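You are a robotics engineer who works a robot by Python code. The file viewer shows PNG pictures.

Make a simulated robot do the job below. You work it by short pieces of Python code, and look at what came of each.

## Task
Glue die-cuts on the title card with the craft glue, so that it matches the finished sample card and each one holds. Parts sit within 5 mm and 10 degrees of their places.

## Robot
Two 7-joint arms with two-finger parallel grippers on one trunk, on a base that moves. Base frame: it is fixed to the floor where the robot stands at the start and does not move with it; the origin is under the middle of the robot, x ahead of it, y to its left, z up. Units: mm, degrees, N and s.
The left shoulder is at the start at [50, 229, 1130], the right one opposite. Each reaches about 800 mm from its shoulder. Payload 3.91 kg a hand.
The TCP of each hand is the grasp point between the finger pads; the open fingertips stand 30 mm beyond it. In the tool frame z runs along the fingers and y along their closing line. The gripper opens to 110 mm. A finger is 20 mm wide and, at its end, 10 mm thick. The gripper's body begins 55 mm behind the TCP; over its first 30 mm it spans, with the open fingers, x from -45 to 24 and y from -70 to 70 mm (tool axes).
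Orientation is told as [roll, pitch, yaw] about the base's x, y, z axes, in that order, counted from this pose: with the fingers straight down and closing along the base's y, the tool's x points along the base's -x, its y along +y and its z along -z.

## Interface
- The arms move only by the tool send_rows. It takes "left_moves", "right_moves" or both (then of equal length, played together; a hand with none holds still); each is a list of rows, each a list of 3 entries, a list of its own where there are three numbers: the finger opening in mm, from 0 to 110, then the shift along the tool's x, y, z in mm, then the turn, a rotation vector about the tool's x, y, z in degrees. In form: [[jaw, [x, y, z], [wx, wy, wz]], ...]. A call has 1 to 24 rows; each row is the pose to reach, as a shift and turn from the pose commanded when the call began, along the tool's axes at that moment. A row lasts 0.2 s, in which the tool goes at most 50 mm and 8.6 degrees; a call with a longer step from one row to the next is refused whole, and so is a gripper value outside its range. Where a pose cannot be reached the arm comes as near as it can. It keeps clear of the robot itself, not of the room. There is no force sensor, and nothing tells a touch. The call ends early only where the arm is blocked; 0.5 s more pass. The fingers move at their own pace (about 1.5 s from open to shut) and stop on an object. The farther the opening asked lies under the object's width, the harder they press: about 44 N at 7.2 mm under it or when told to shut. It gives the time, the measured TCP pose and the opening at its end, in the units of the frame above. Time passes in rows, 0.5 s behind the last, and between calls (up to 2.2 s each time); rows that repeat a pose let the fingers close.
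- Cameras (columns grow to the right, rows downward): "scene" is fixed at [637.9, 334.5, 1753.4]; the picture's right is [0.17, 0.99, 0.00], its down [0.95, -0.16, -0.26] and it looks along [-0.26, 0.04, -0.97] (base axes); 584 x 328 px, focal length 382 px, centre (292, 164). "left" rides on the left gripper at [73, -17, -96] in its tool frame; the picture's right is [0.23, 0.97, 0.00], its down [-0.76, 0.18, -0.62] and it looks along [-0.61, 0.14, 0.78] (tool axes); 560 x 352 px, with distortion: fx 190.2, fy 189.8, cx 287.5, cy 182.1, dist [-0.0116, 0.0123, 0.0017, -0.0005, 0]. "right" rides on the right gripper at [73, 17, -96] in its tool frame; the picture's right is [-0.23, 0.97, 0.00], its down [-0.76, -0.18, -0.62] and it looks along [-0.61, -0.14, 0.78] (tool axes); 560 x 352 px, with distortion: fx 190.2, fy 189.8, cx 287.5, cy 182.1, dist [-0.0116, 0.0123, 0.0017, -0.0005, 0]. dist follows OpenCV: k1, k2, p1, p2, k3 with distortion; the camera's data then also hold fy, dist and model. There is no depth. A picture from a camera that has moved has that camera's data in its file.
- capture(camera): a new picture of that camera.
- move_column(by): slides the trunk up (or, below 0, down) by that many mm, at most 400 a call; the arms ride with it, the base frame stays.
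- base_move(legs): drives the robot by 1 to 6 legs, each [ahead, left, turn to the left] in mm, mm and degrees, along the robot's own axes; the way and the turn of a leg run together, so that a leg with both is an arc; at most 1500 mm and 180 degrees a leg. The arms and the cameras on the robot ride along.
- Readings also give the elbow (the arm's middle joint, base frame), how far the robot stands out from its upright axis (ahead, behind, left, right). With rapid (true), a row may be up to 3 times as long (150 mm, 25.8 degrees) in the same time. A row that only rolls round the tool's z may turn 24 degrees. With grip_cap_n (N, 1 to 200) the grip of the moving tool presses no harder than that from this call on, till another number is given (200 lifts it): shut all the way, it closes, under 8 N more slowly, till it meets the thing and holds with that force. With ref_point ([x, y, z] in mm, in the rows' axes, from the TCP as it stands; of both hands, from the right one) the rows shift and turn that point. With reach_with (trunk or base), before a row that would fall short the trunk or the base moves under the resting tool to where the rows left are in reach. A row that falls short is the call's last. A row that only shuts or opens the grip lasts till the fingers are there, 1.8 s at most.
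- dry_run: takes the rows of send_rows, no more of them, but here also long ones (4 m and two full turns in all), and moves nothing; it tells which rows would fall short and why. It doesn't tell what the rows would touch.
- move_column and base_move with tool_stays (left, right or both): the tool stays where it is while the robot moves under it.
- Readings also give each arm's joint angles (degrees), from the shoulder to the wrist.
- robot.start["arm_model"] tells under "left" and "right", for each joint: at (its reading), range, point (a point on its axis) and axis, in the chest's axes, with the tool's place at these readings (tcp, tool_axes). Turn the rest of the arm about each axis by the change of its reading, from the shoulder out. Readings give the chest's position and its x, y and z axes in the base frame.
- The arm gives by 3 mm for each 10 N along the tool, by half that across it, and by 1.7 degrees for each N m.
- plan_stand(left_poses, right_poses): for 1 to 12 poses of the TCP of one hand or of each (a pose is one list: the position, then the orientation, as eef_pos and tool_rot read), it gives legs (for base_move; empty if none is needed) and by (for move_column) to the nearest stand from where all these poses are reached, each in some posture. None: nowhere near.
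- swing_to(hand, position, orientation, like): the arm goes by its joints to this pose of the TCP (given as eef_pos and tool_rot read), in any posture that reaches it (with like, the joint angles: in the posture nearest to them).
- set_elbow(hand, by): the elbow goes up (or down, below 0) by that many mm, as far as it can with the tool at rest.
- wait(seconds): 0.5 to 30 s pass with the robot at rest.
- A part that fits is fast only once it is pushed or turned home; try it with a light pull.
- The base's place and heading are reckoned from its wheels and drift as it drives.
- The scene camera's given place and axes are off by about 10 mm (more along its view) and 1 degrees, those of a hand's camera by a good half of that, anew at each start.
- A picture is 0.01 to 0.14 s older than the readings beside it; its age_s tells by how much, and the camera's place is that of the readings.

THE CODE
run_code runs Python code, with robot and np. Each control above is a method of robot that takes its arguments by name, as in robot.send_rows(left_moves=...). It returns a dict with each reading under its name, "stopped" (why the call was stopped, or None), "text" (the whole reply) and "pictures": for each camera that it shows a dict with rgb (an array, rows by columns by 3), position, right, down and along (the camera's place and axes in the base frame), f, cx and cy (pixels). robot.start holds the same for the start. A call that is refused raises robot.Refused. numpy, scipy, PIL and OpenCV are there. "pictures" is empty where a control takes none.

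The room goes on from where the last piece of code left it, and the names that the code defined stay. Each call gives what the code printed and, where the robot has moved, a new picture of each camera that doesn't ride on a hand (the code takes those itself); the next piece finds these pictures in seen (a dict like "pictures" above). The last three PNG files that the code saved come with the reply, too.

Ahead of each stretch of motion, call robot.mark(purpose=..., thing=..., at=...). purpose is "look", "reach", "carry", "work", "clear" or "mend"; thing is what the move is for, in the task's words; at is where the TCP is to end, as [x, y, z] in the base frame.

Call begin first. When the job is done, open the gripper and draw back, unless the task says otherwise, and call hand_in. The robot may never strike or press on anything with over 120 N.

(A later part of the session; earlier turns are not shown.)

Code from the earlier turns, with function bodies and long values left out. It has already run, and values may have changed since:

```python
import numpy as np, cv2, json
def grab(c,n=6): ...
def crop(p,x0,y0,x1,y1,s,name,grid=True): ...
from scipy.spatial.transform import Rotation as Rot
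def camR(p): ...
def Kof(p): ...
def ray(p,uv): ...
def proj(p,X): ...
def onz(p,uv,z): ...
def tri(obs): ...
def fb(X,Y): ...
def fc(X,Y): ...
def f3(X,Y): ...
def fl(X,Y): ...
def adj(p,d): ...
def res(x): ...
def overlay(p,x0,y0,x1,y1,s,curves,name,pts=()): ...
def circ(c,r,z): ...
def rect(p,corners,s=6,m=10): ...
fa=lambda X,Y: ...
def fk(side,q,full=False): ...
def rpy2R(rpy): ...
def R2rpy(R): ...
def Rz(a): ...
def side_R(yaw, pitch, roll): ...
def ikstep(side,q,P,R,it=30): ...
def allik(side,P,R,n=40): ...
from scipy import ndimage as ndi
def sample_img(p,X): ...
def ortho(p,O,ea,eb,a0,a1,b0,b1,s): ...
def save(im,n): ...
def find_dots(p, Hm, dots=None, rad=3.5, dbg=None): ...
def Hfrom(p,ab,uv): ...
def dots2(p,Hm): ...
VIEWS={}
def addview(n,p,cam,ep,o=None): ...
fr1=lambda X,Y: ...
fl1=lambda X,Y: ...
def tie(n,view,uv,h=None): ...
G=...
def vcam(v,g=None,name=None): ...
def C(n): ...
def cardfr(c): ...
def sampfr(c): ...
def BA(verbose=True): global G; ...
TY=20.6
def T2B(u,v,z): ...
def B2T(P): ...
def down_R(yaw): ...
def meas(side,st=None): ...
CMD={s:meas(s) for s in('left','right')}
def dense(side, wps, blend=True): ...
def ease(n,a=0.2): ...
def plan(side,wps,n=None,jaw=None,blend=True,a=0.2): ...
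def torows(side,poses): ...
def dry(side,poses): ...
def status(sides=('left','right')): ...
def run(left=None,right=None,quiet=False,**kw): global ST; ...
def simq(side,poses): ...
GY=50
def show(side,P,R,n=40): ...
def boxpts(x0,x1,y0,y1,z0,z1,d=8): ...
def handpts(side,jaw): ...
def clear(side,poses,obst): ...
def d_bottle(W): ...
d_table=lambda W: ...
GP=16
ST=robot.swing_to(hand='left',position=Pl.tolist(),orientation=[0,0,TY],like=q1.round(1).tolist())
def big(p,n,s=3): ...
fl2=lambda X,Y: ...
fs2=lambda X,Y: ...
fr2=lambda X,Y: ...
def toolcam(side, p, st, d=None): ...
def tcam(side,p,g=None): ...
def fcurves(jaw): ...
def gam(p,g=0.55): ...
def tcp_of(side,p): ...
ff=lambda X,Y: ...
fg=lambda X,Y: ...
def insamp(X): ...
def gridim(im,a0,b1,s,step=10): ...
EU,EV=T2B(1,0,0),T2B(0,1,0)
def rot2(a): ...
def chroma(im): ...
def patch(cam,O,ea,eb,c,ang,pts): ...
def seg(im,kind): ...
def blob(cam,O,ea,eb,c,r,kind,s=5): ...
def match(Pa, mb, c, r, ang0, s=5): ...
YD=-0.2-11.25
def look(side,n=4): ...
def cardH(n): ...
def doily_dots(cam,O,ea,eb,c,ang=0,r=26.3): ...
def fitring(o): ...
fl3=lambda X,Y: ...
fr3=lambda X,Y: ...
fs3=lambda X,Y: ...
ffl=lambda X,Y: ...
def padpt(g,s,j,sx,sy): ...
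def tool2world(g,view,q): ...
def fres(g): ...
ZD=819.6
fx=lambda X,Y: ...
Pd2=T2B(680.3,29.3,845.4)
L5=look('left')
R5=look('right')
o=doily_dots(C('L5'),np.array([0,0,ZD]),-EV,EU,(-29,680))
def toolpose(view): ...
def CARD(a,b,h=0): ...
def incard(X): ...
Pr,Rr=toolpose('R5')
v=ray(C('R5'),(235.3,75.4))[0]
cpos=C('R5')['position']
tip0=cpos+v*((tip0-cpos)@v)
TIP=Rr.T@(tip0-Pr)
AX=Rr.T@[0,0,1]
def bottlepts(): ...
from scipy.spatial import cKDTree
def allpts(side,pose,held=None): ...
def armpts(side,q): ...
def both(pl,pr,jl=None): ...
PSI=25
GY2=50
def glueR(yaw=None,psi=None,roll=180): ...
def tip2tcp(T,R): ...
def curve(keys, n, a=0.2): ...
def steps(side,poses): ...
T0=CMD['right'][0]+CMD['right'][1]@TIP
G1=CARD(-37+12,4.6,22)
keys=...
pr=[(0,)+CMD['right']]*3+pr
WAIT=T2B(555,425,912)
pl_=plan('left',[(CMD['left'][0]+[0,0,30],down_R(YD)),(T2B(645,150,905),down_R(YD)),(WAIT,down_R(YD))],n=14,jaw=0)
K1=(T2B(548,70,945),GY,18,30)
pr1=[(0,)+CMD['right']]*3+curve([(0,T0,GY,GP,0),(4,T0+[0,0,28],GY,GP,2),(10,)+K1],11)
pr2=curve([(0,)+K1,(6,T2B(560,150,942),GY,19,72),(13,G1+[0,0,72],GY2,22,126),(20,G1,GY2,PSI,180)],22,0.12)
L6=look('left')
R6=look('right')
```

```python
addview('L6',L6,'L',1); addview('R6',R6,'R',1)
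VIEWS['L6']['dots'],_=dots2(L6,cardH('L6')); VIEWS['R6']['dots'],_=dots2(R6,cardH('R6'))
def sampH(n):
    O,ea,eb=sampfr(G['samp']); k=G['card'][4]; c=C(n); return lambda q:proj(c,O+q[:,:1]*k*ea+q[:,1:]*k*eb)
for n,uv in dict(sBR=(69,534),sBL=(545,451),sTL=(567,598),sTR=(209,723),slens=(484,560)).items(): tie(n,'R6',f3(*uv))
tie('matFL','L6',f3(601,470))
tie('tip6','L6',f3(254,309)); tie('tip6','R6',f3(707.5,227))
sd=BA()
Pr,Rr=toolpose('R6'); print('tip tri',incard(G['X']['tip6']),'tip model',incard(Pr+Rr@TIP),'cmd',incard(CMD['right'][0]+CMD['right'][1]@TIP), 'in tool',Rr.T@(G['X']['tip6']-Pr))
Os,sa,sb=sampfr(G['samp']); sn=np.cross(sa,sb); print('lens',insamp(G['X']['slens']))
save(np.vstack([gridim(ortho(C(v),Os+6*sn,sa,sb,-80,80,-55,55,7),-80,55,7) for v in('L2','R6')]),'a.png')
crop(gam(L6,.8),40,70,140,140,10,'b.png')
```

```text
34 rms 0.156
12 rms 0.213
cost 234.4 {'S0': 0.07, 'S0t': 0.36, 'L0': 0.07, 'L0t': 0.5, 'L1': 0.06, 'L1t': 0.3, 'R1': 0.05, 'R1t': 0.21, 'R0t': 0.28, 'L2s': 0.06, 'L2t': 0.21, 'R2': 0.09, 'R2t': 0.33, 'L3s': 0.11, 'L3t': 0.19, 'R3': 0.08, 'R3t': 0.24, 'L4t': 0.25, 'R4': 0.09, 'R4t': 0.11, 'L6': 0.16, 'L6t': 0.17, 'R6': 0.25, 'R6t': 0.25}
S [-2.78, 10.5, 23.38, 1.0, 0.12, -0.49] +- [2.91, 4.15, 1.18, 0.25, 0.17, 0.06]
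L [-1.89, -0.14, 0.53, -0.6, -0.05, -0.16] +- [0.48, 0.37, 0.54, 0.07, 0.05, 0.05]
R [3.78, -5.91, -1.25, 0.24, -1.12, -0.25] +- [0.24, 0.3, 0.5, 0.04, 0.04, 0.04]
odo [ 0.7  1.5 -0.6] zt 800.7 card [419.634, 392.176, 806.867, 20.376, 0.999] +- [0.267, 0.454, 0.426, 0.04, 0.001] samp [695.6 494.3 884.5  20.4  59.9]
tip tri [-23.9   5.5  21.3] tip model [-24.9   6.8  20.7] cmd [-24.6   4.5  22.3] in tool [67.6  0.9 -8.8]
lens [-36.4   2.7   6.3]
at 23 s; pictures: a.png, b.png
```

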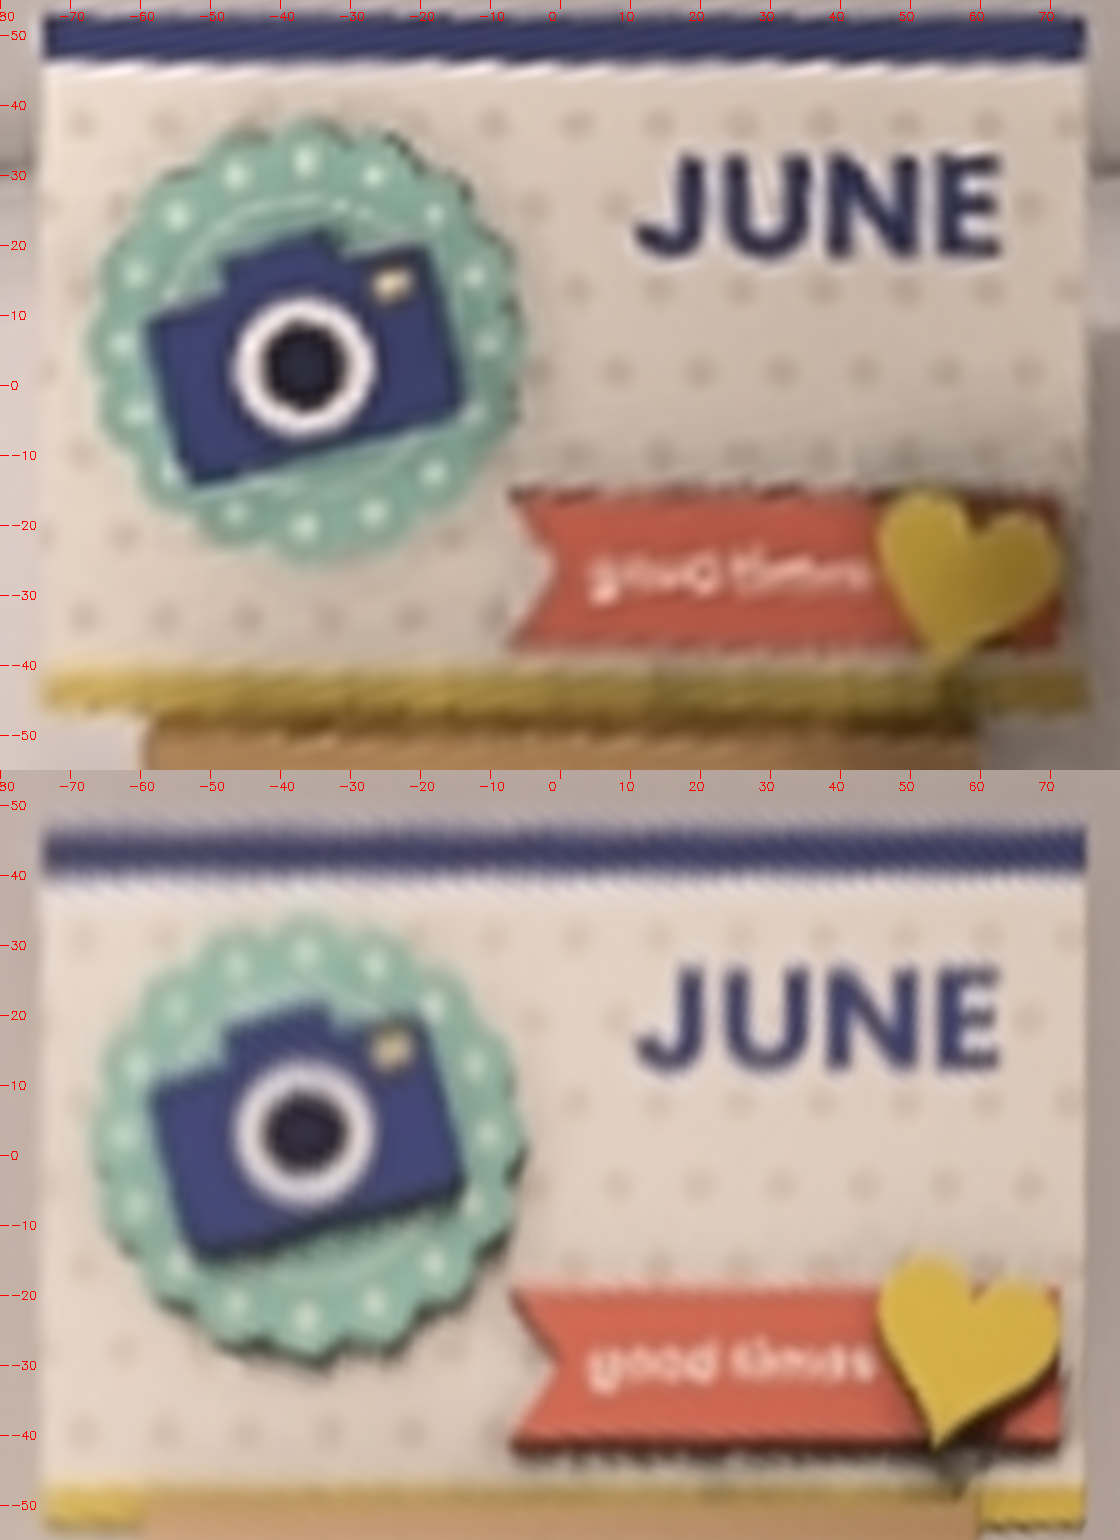

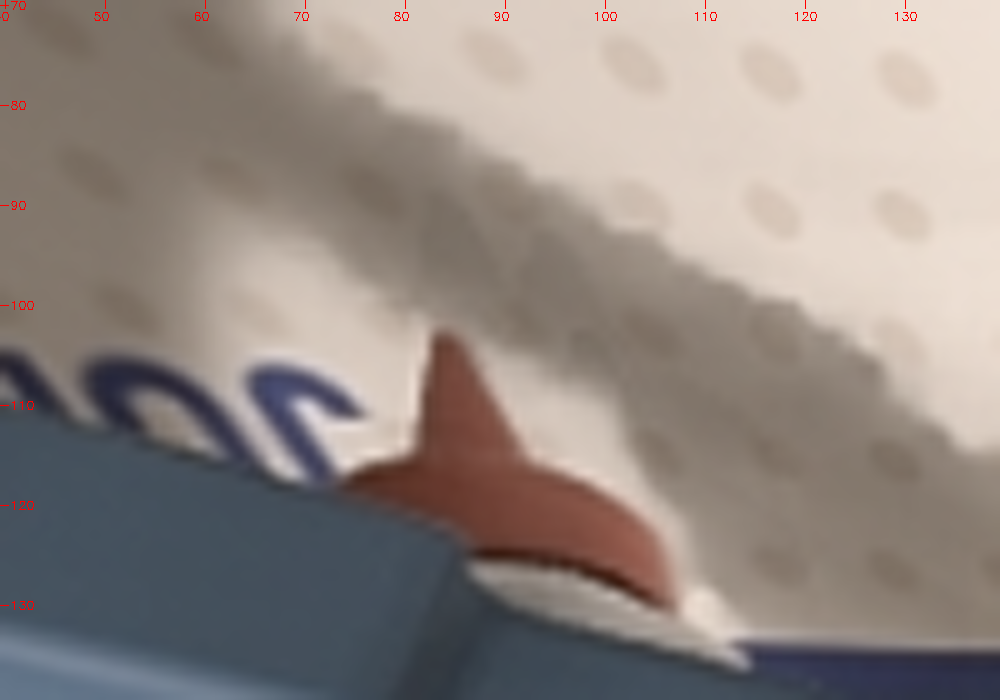

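```python
TIP=np.array([67.6,0.8,-8.4])
TOFF=G['X']['tip6']-(CMD['right'][0]+CMD['right'][1]@TIP); print('offset',TOFF)
RG=glueR()
def tippose(a,b,h,R=None):
    R=RG if R is None else R; return (tip2tcp(CARD(a,b,h)-TOFF,R),R)
p1=tippose(-24,4.6,4)
robot.mark(purpose='work',thing='craft glue',at=p1[0].round(0).tolist())
run(right=plan('right',[p1],n=4,jaw=0))
run(right=[(0,)+p1]*2,grip_cap_n=15)
run(right=[(0,)+p1],grip_cap_n=5)
L7=look('left'); R7=look('right')
crop(gam(L7,.8),40,50,160,140,9,'a.png'); crop(gam(R7,.8),150,20,340,150,7,'b.png')
```

```text
offset [ 1.9  0.7 -1.4]
right T [558.1 271.4 870.1] err(T) [0.7 0.8 0.2] rot err [ 0.  -0.2 -0.1] jaw 29.0 q [22.9, -5.9, -60.4, 95.7, -0.9, -48.7, 19.5] elbow [ 325. -119.  858.]
t 24.3 chest z 1137.9 stopped None
right T [558.1 271.4 869.8] err(T) [ 0.7  0.8 -0.1] rot err [ 0.  -0.2 -0.1] jaw 28.5 q [22.9, -5.9, -60.4, 95.7, -0.9, -48.7, 19.5] elbow [ 325. -119.  858.]
t 24.7 chest z 1137.9 stopped None
right T [558.  271.3 870.6] err(T) [0.7 0.7 0.7] rot err [ 0.  -0.2 -0.1] jaw 28.6 q [22.9, -5.9, -60.4, 95.8, -0.9, -48.8, 19.5] elbow [ 325. -119.  858.]
t 25.3 chest z 1137.9 stopped None
left cam-derived T [556.8 423.5 912.1] err [ 1.8 -1.5  0.1] rot err [0.09, -0.01, 0.0]
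right cam-derived T [558.8 270.3 869.2] err [ 1.5 -0.3 -0.7] rot err [0.13, -0.22, 0.04]
at 25 s; pictures: scene, a.png, b.png
```

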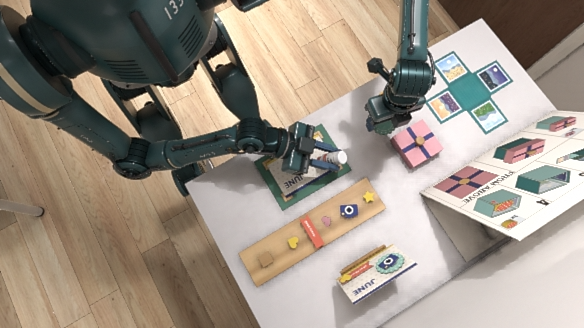

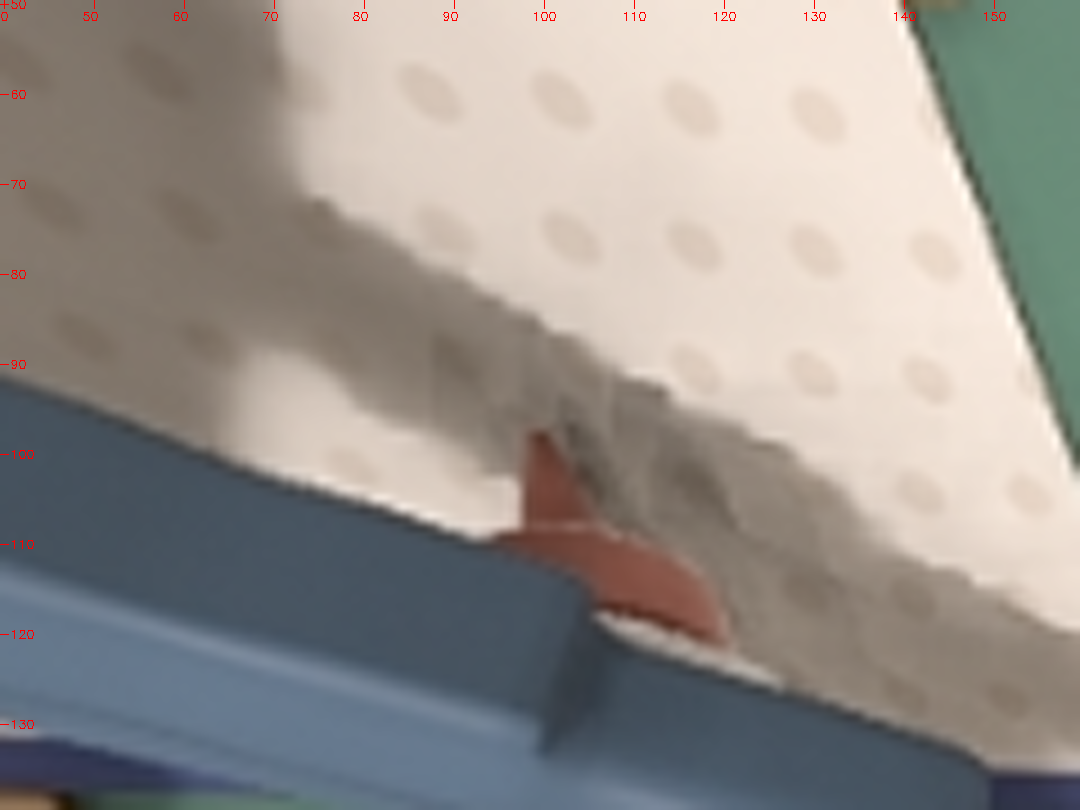

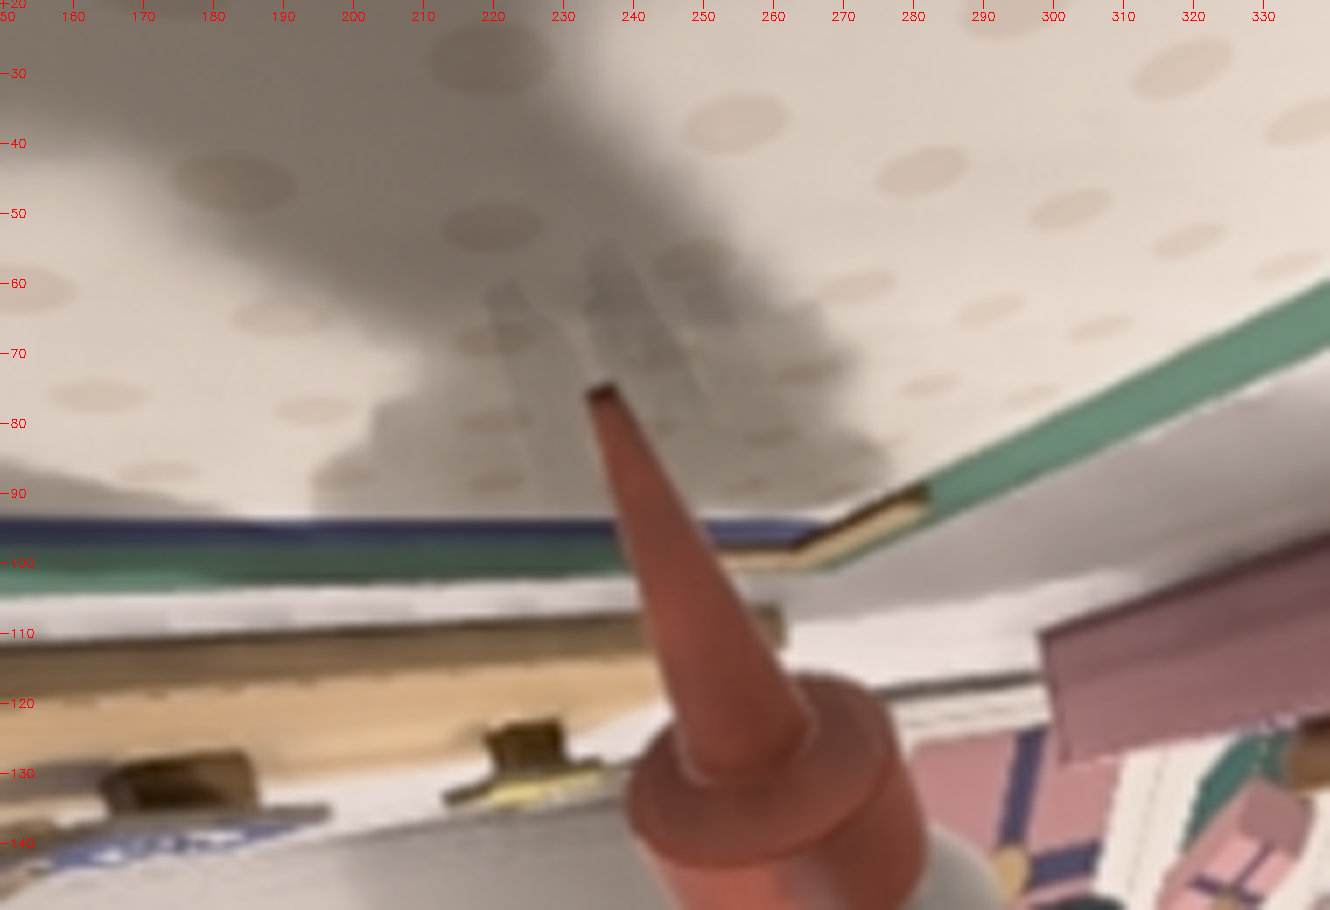

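```python
def snap(side):
    p=dict(robot.capture(camera=side)['pictures'][side]); p['rgbf']=p['rgb'].astype(float); return p
ref=R7['rgbf'][45:85,215:255].mean(2); frames=[]
robot.mark(purpose='work',thing='craft glue',at=p1[0].round(0).tolist())
for i in range(4):
    run(right=[(0,)+p1]*2,grip_cap_n=24,quiet=True)
    p=snap('right'); d=ndi.gaussian_filter(p['rgbf'][45:85,215:255].mean(2)-ref,1); frames.append(p)
    print(i,ST['t'],ST['right_opening'],(d>25).sum(),d.max().round(0))
    if (d>25).sum()>25: break
run(right=[(0,)+p1],grip_cap_n=5)
L8=look('left'); R8=look('right')
save(np.hstack([cv2.resize(f['rgb'][35:105,205:265],None,fx=5,fy=5,interpolation=cv2.INTER_CUBIC) for f in frames+[R8]]),'c.png')
crop(gam(L8,.8),40,50,160,140,9,'a.png'); crop(gam(R8,.8),150,20,340,150,7,'b.png')
```

```text
0 25.9 28.2 0 16.0
1 26.4 28.2 0 14.0
2 26.9 28.2 0 7.0
3 27.4 28.2 0 18.0
right T [558.1 271.4 870.4] err(T) [0.7 0.8 0.5] rot err [ 0.  -0.2 -0.1] jaw 28.8 q [23.0, -5.9, -60.4, 95.7, -0.9, -48.8, 19.5] elbow [ 325. -119.  858.]
t 27.9 chest z 1137.9 stopped None
left cam-derived T [556.8 423.5 912.1] err [ 1.8 -1.5  0.1] rot err [0.09, -0.01, 0.0]
right cam-derived T [558.9 270.4 869. ] err [ 1.5 -0.2 -1. ] rot err [0.1, -0.22, 0.04]
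at 28 s; pictures: scene, c.png, a.png, b.png
```

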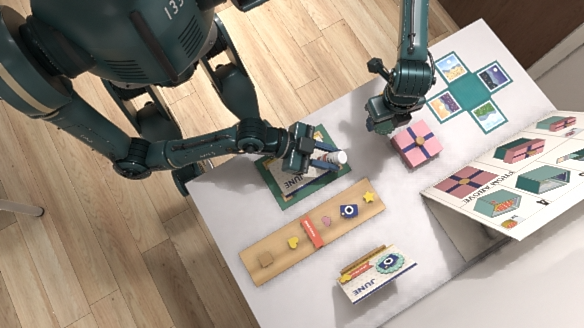

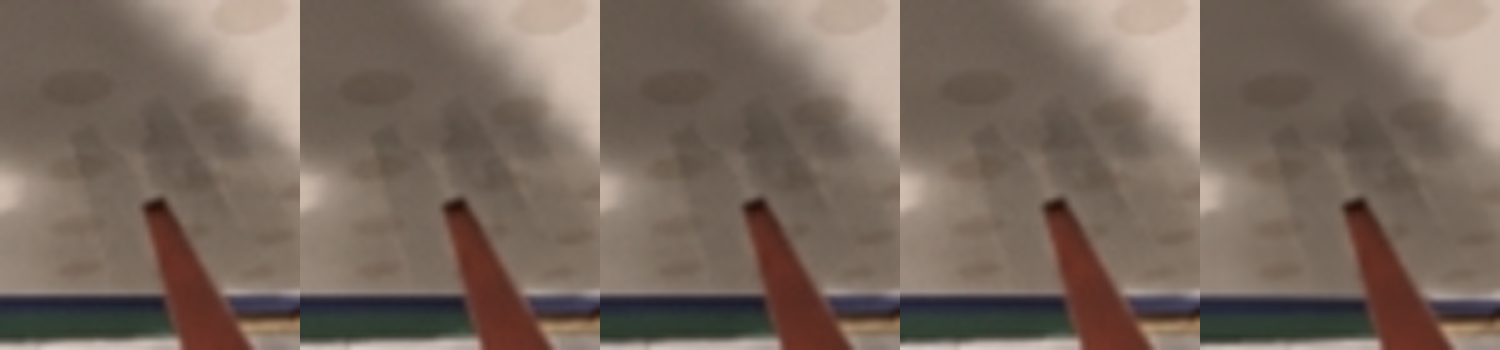

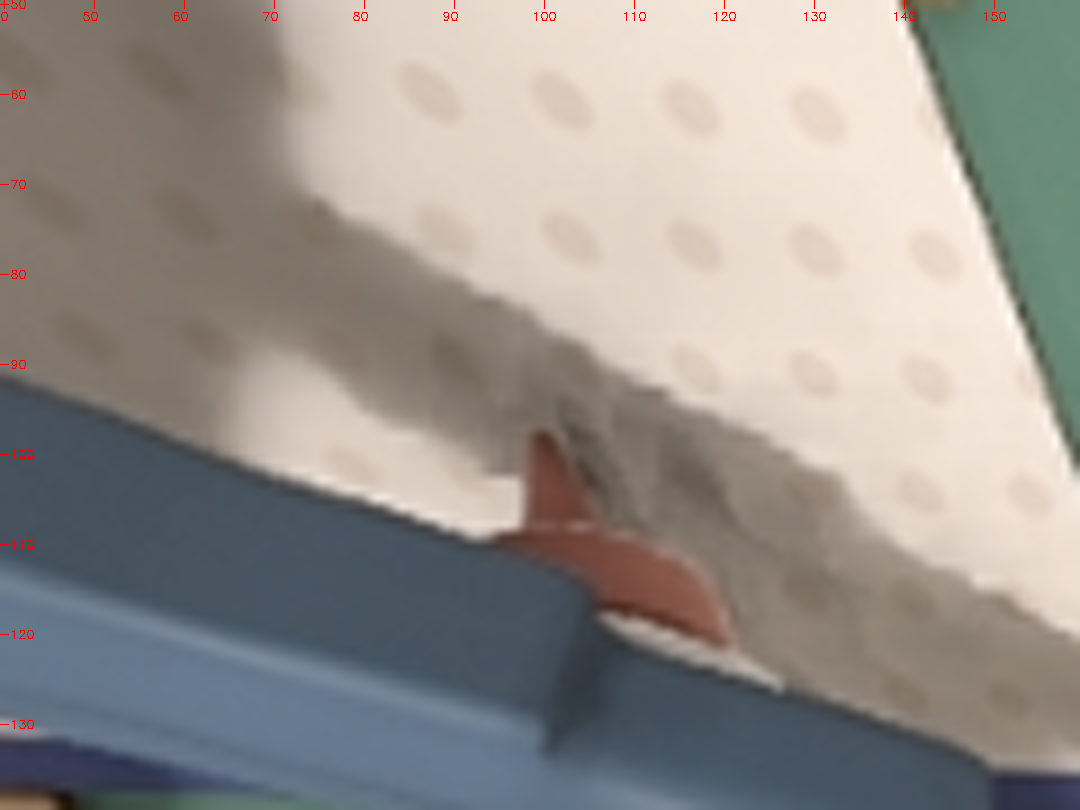

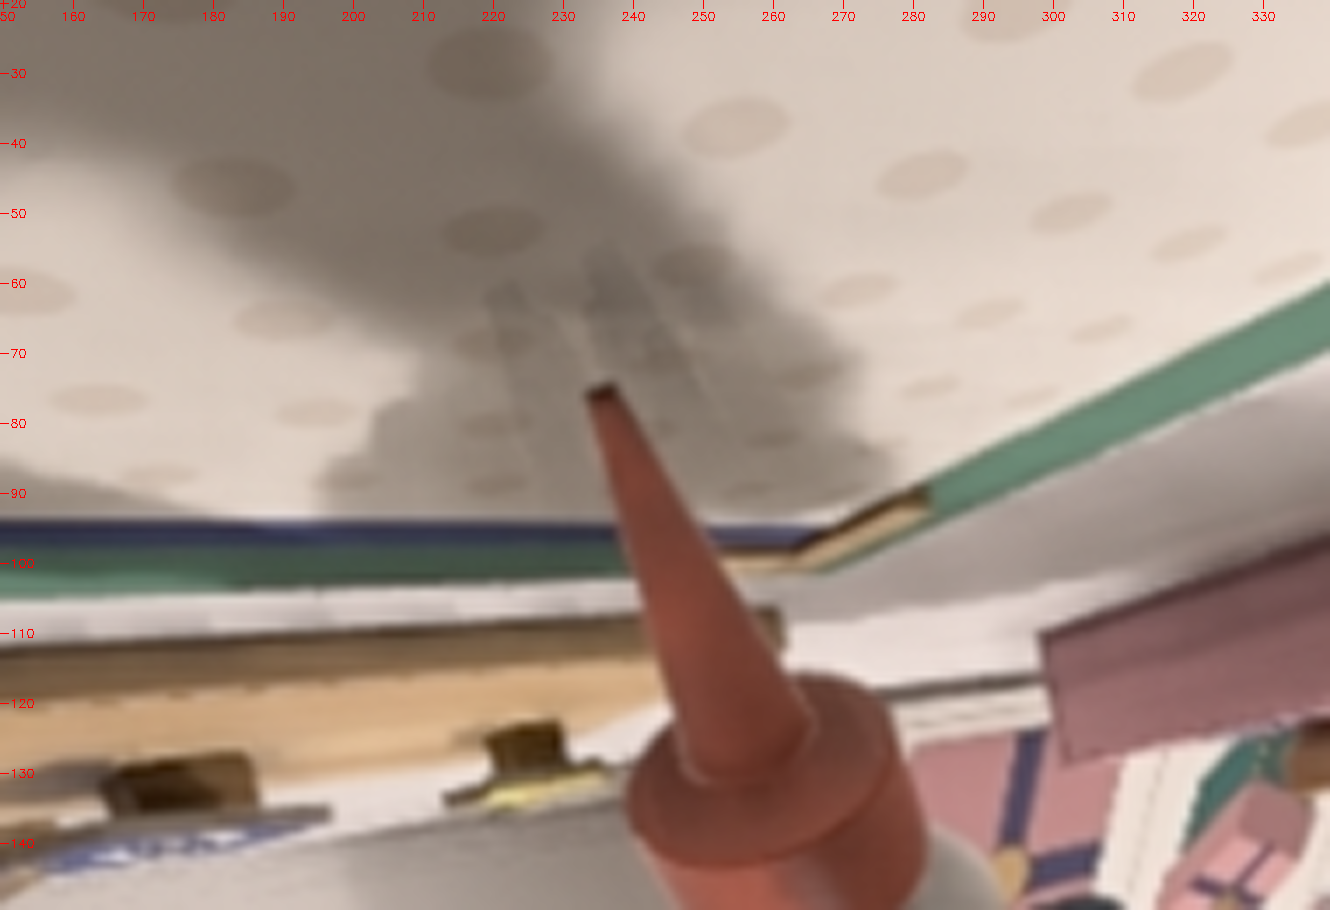

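```python
addview('L8',L8,'L',1); addview('R8',R8,'R',1)
X,e=tri([(C('L8'),np.array((40+540/9-.5,50+431/9-.5))),(C('R8'),np.array((235.4,75.4)))]); print('tip',incard(X),e)
del VIEWS['L8'],VIEWS['R8']
ref=R8['rgbf'][45:85,215:255].mean(2); frames=[]
robot.mark(purpose='work',thing='craft glue',at=p1[0].round(0).tolist())
for i,F in enumerate([33,33,42,42,42,42]):
    run(right=[(0,)+p1]*2,grip_cap_n=F,quiet=True)
    p=snap('right'); d=ndi.gaussian_filter(p['rgbf'][45:85,215:255].mean(2)-ref,1); frames.append(p)
    print(i,F,ST['t'],ST['right_opening'],(d>25).sum(),d.max().round(0))
    if (d>25).sum()>25: break
run(right=[(0,)+p1],grip_cap_n=5)
L8=look('left'); R8=look('right')
save(np.hstack([cv2.resize(f['rgb'][35:105,205:265],None,fx=4,fy=4,interpolation=cv2.INTER_CUBIC) for f in frames+[R8]]),'c.png')
crop(gam(L8,.8),40,50,160,140,9,'a.png'); crop(gam(R8,.8),150,20,340,150,7,'b.png')
```

```text
tip [-24.1   5.2   4.4] [array([ 0.2, -0.3]), array([-0.4,  0.7])]
0 33 28.4 27.8 0 3.0
1 33 28.9 27.8 0 5.0
2 42 29.4 28.0 0 6.0
3 42 29.9 28.0 0 8.0
4 42 30.4 28.0 0 10.0
5 42 30.9 28.0 0 12.0
right T [558.2 271.5 870. ] err(T) [0.9 0.8 0.1] rot err [-0.1 -0.2 -0.1] jaw 29.0 q [23.0, -5.9, -60.4, 95.7, -0.8, -48.8, 19.4] elbow [ 325. -119.  858.]
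t 31.4 chest z 1137.9 stopped None
left cam-derived T [556.8 423.5 912.1] err [ 1.8 -1.5  0.1] rot err [0.09, -0.01, 0.0]
right cam-derived T [558.9 270.4 868.6] err [ 1.5 -0.2 -1.4] rot err [0.06, -0.2, 0.05]
at 31 s; pictures: scene, c.png, a.png, b.png
```

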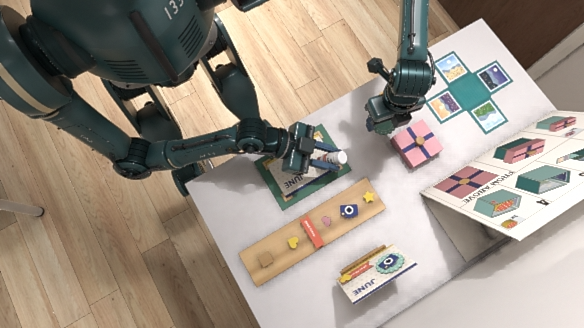

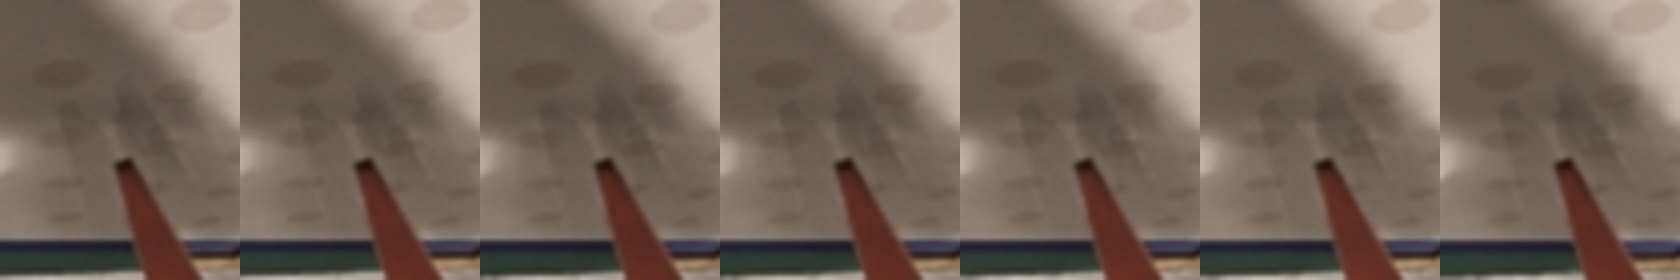

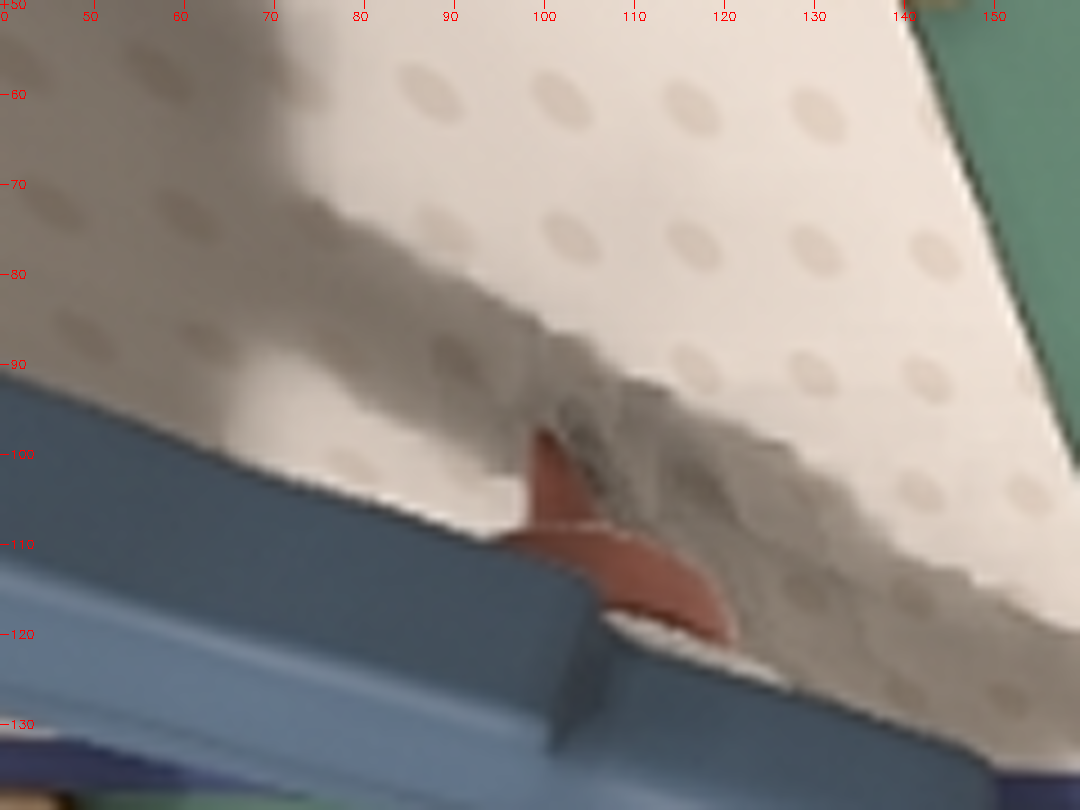

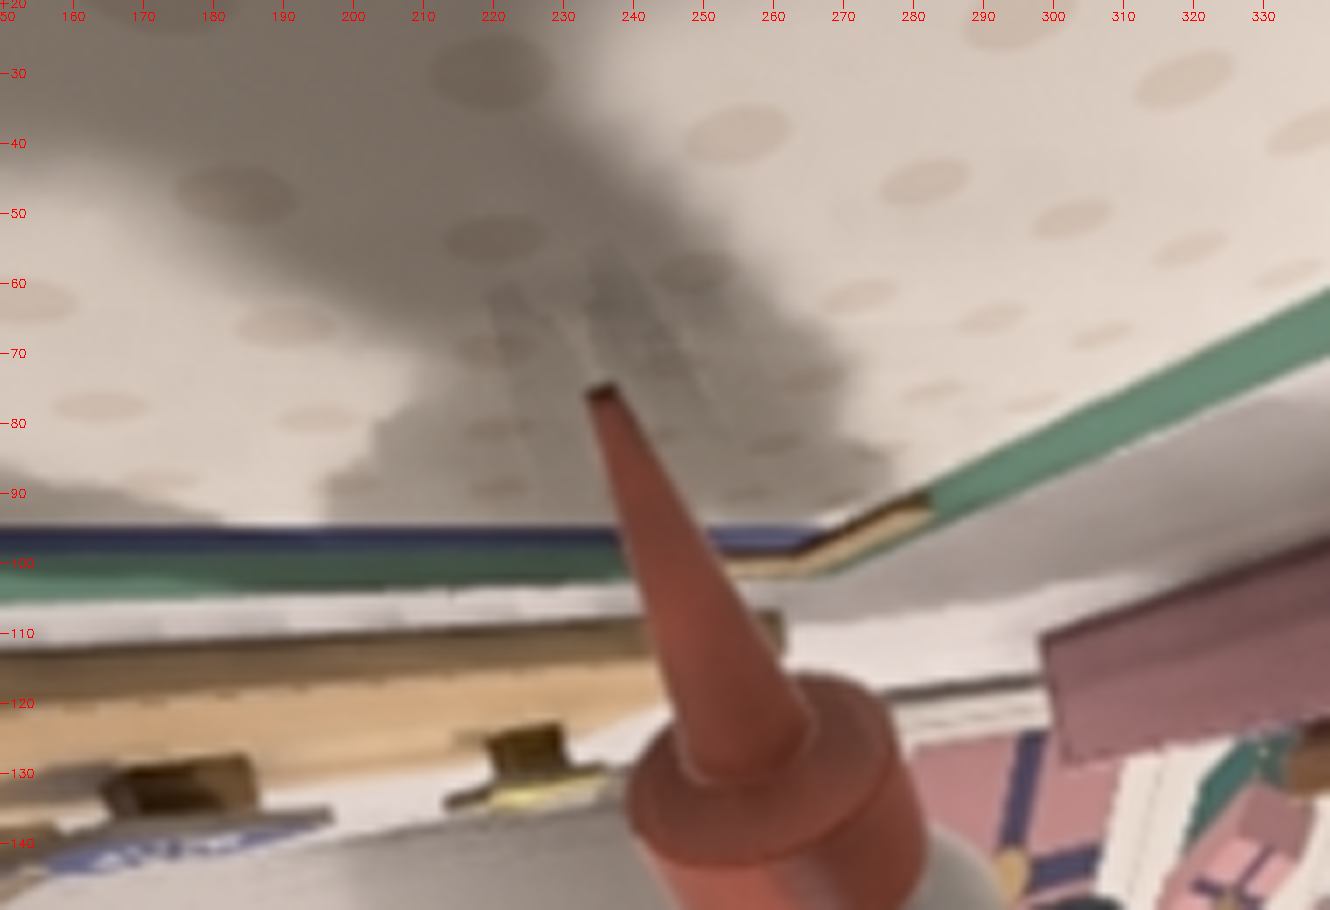

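```python
frames=[R8]
p2=tippose(-24,4.6,-0.3)
robot.mark(purpose='work',thing='craft glue',at=p2[0].round(0).tolist())
def whit(p): 
    im=p['rgbf'][50:90,215:258]; return (im.min(2)>175).sum()
run(right=plan('right',[p2],n=3,jaw=0),grip_cap_n=20)
p=snap('right'); frames.append(p); print(whit(R8),whit(p))
for i in range(2):
    if whit(p)>whit(R8)+60: break
    run(right=[(0,)+p2]*2,quiet=True)
    p=snap('right'); frames.append(p); print(ST['t'],whit(p))
run(right=[(0,)+p2],grip_cap_n=6)
L9=look('left'); R9=look('right')
save(np.hstack([cv2.resize(f['rgb'][35:105,205:265],None,fx=5,fy=5,interpolation=cv2.INTER_CUBIC) for f in frames+[R9]]),'c.png')
crop(gam(L9,.8),40,50,160,140,9,'a.png'); crop(gam(R9,.8),150,20,340,150,7,'b.png')
```

```text
right T [558.4 271.5 866.2] err(T) [1.1 0.8 0.6] rot err [-0.1 -0.2 -0.1] jaw 28.5 q [22.8, -5.9, -60.4, 95.2, -1.0, -48.3, 19.5] elbow [ 323. -115.  859.]
t 32.3 chest z 1137.9 stopped None
0 0
32.7 0
33.2 0
right T [558.4 271.5 866.1] err(T) [1.1 0.8 0.5] rot err [-0.1 -0.2 -0.1] jaw 29.0 q [22.8, -5.9, -60.4, 95.2, -1.0, -48.3, 19.5] elbow [ 324. -121.  858.]
t 33.7 chest z 1137.9 stopped None
left cam-derived T [556.8 423.5 912.1] err [ 1.8 -1.5  0.1] rot err [0.09, -0.02, 0.0]
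right cam-derived T [559.9 271.1 866.5] err [2.5 0.5 0.8] rot err [-0.06, -0.34, 0.14]
at 34 s; pictures: scene, c.png, a.png, b.png
```

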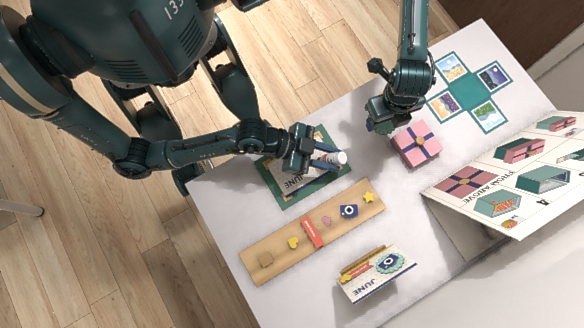

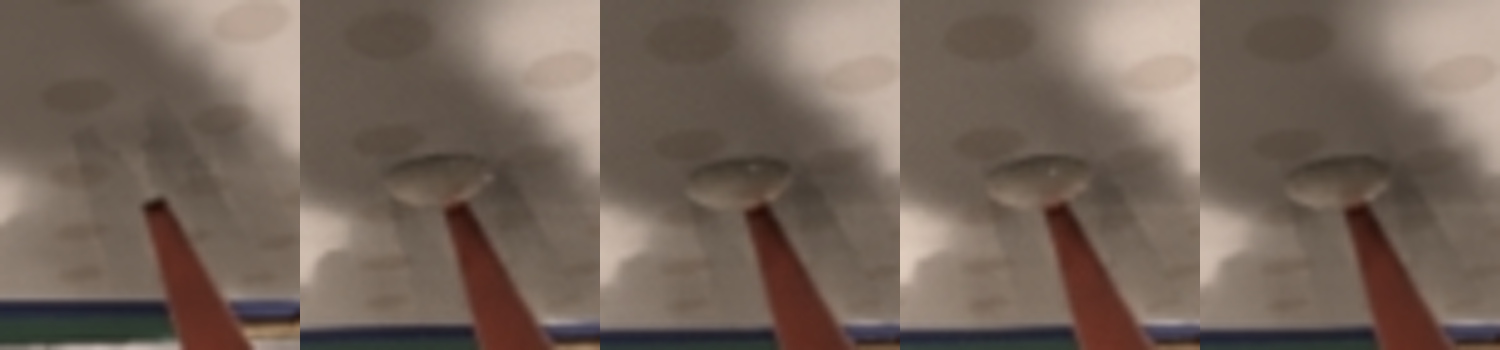

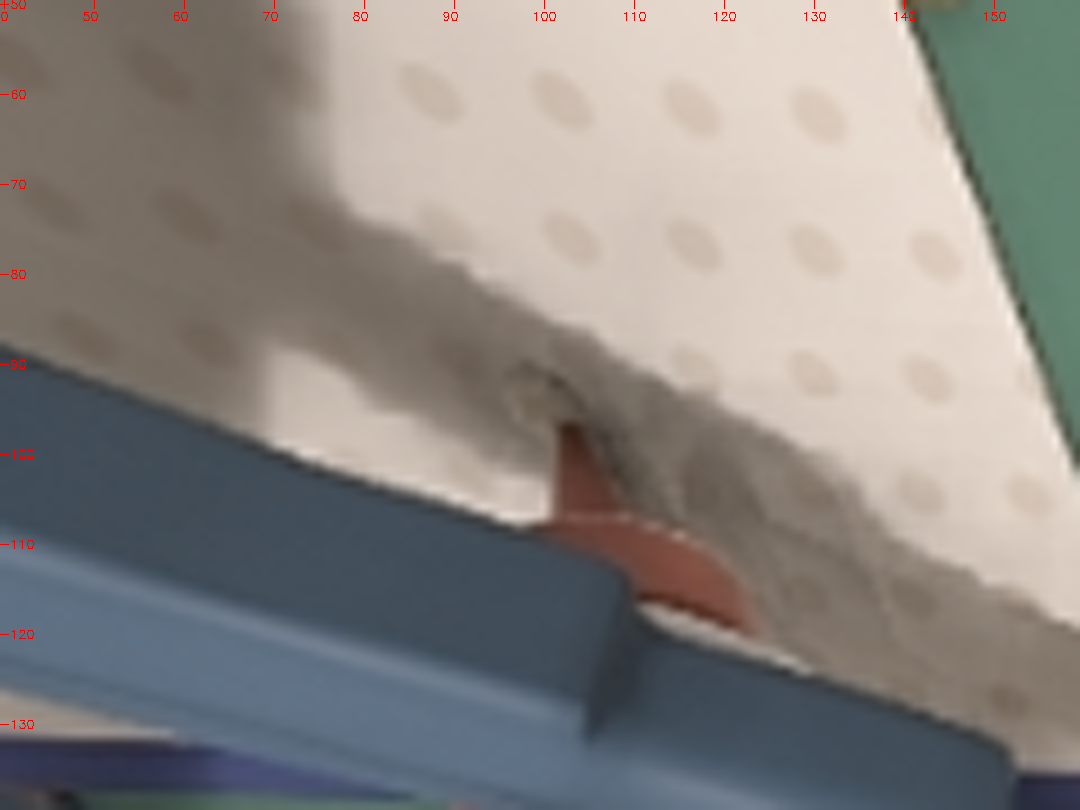

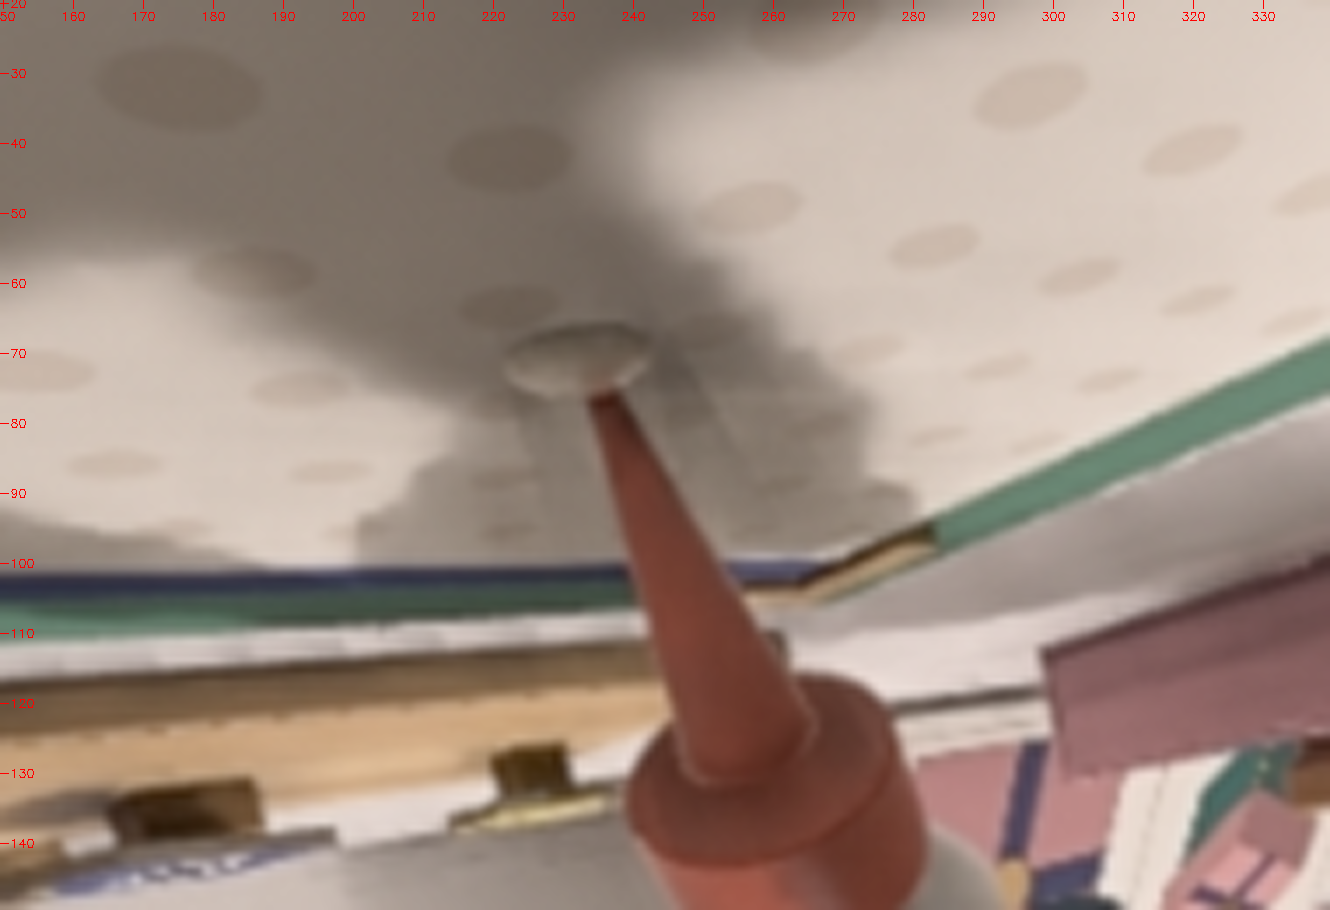

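```python
def tmpcam(p,cam): return adj(p,G['he'][cam])
X,e=tri([(tmpcam(L9,'L'),np.array((40+567/9-.5,50+423/9-.5))),(tmpcam(R9,'R'),np.array((235.5,75.6)))]); print('tip',incard(X),e)
print('dot',incard(onz(tmpcam(R9,'R'),(150+578/7-.5,20+355/7-.5),G['card'][2]+0.5)[0]),incard(onz(tmpcam(L9,'L'),(40+543/9-.5,50+399/9-.5),G['card'][2]+0.5)[0]))
def dabs(pts,h0,start,hd=0.3,hop=8,R=None):
    # from tip position start (a,b,h) hop to each point and touch it
    out=[]; cur=np.array(start,float)
    for a,b in pts:
        if cur[2]<h0+3:
            out.append((*(0.9*cur[:2]+0.1*np.array([a,b])),h0+hop*0.8)); out.append((*(0.45*cur[:2]+0.55*np.array([a,b])),h0+hop+1))
        out+= [(a,b,h0+hop-1),(a,b,h0+3),(a,b,h0+hd),(a,b,h0+hd),(a,b,h0+hd)]; cur=np.array([a,b,h0+hd])
    return [(0,)+tippose(*o,R) for o in out],cur
DC=np.array([-36.9,4.65])
pts=[DC+rot2(a)@[14,0] for a in(-120,120)]
pr,cur=dabs(pts,0,(-24,4.6,-0.3)); pr+=[(0,)+tippose(cur[0],cur[1],h) for h in(5,12,16)]
steps('right',pr)
robot.mark(purpose='work',thing='craft glue',at=pr[-1][1].round(0).tolist())
run(right=pr,grip_cap_n=20)
L10=look('left'); R10=look('right')
O,ea,eb=cardfr(G['card'])
save(gridim(ortho(tmpcam(L10,'L'),O,ea,eb,-80,20,-45,50,9),-80,50,9),'a.png'); crop(gam(R10,.8),100,0,380,150,5,'b.png')
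```

```text
tip [-24.4   5.5   1.9] [array([-0.2,  0.2]), array([ 0.4, -0.6])]
dot [-22.8   4.8   0.5] [-22.4   3.3   0.5]
max step 11.2 0.0
right T [570.1 291.5 882.3] err(T) [0.5 1.1 0.4] rot err [-0.2 -0.2  0.1] jaw 28.4 q [28.5, -8.3, -62.5, 91.4, 0.1, -49.3, 23.4] elbow [ 349. -107.  874.]
t 37.4 chest z 1137.7 stopped None
left cam-derived T [556.8 423.5 912. ] err [ 1.8 -1.5  0. ] rot err [0.08, -0.01, 0.0]
right cam-derived T [571.5 290.1 881.7] err [ 1.9 -0.3 -0.2] rot err [-0.08, -0.19, -0.04]
at 37 s; pictures: scene, a.png, b.png
```

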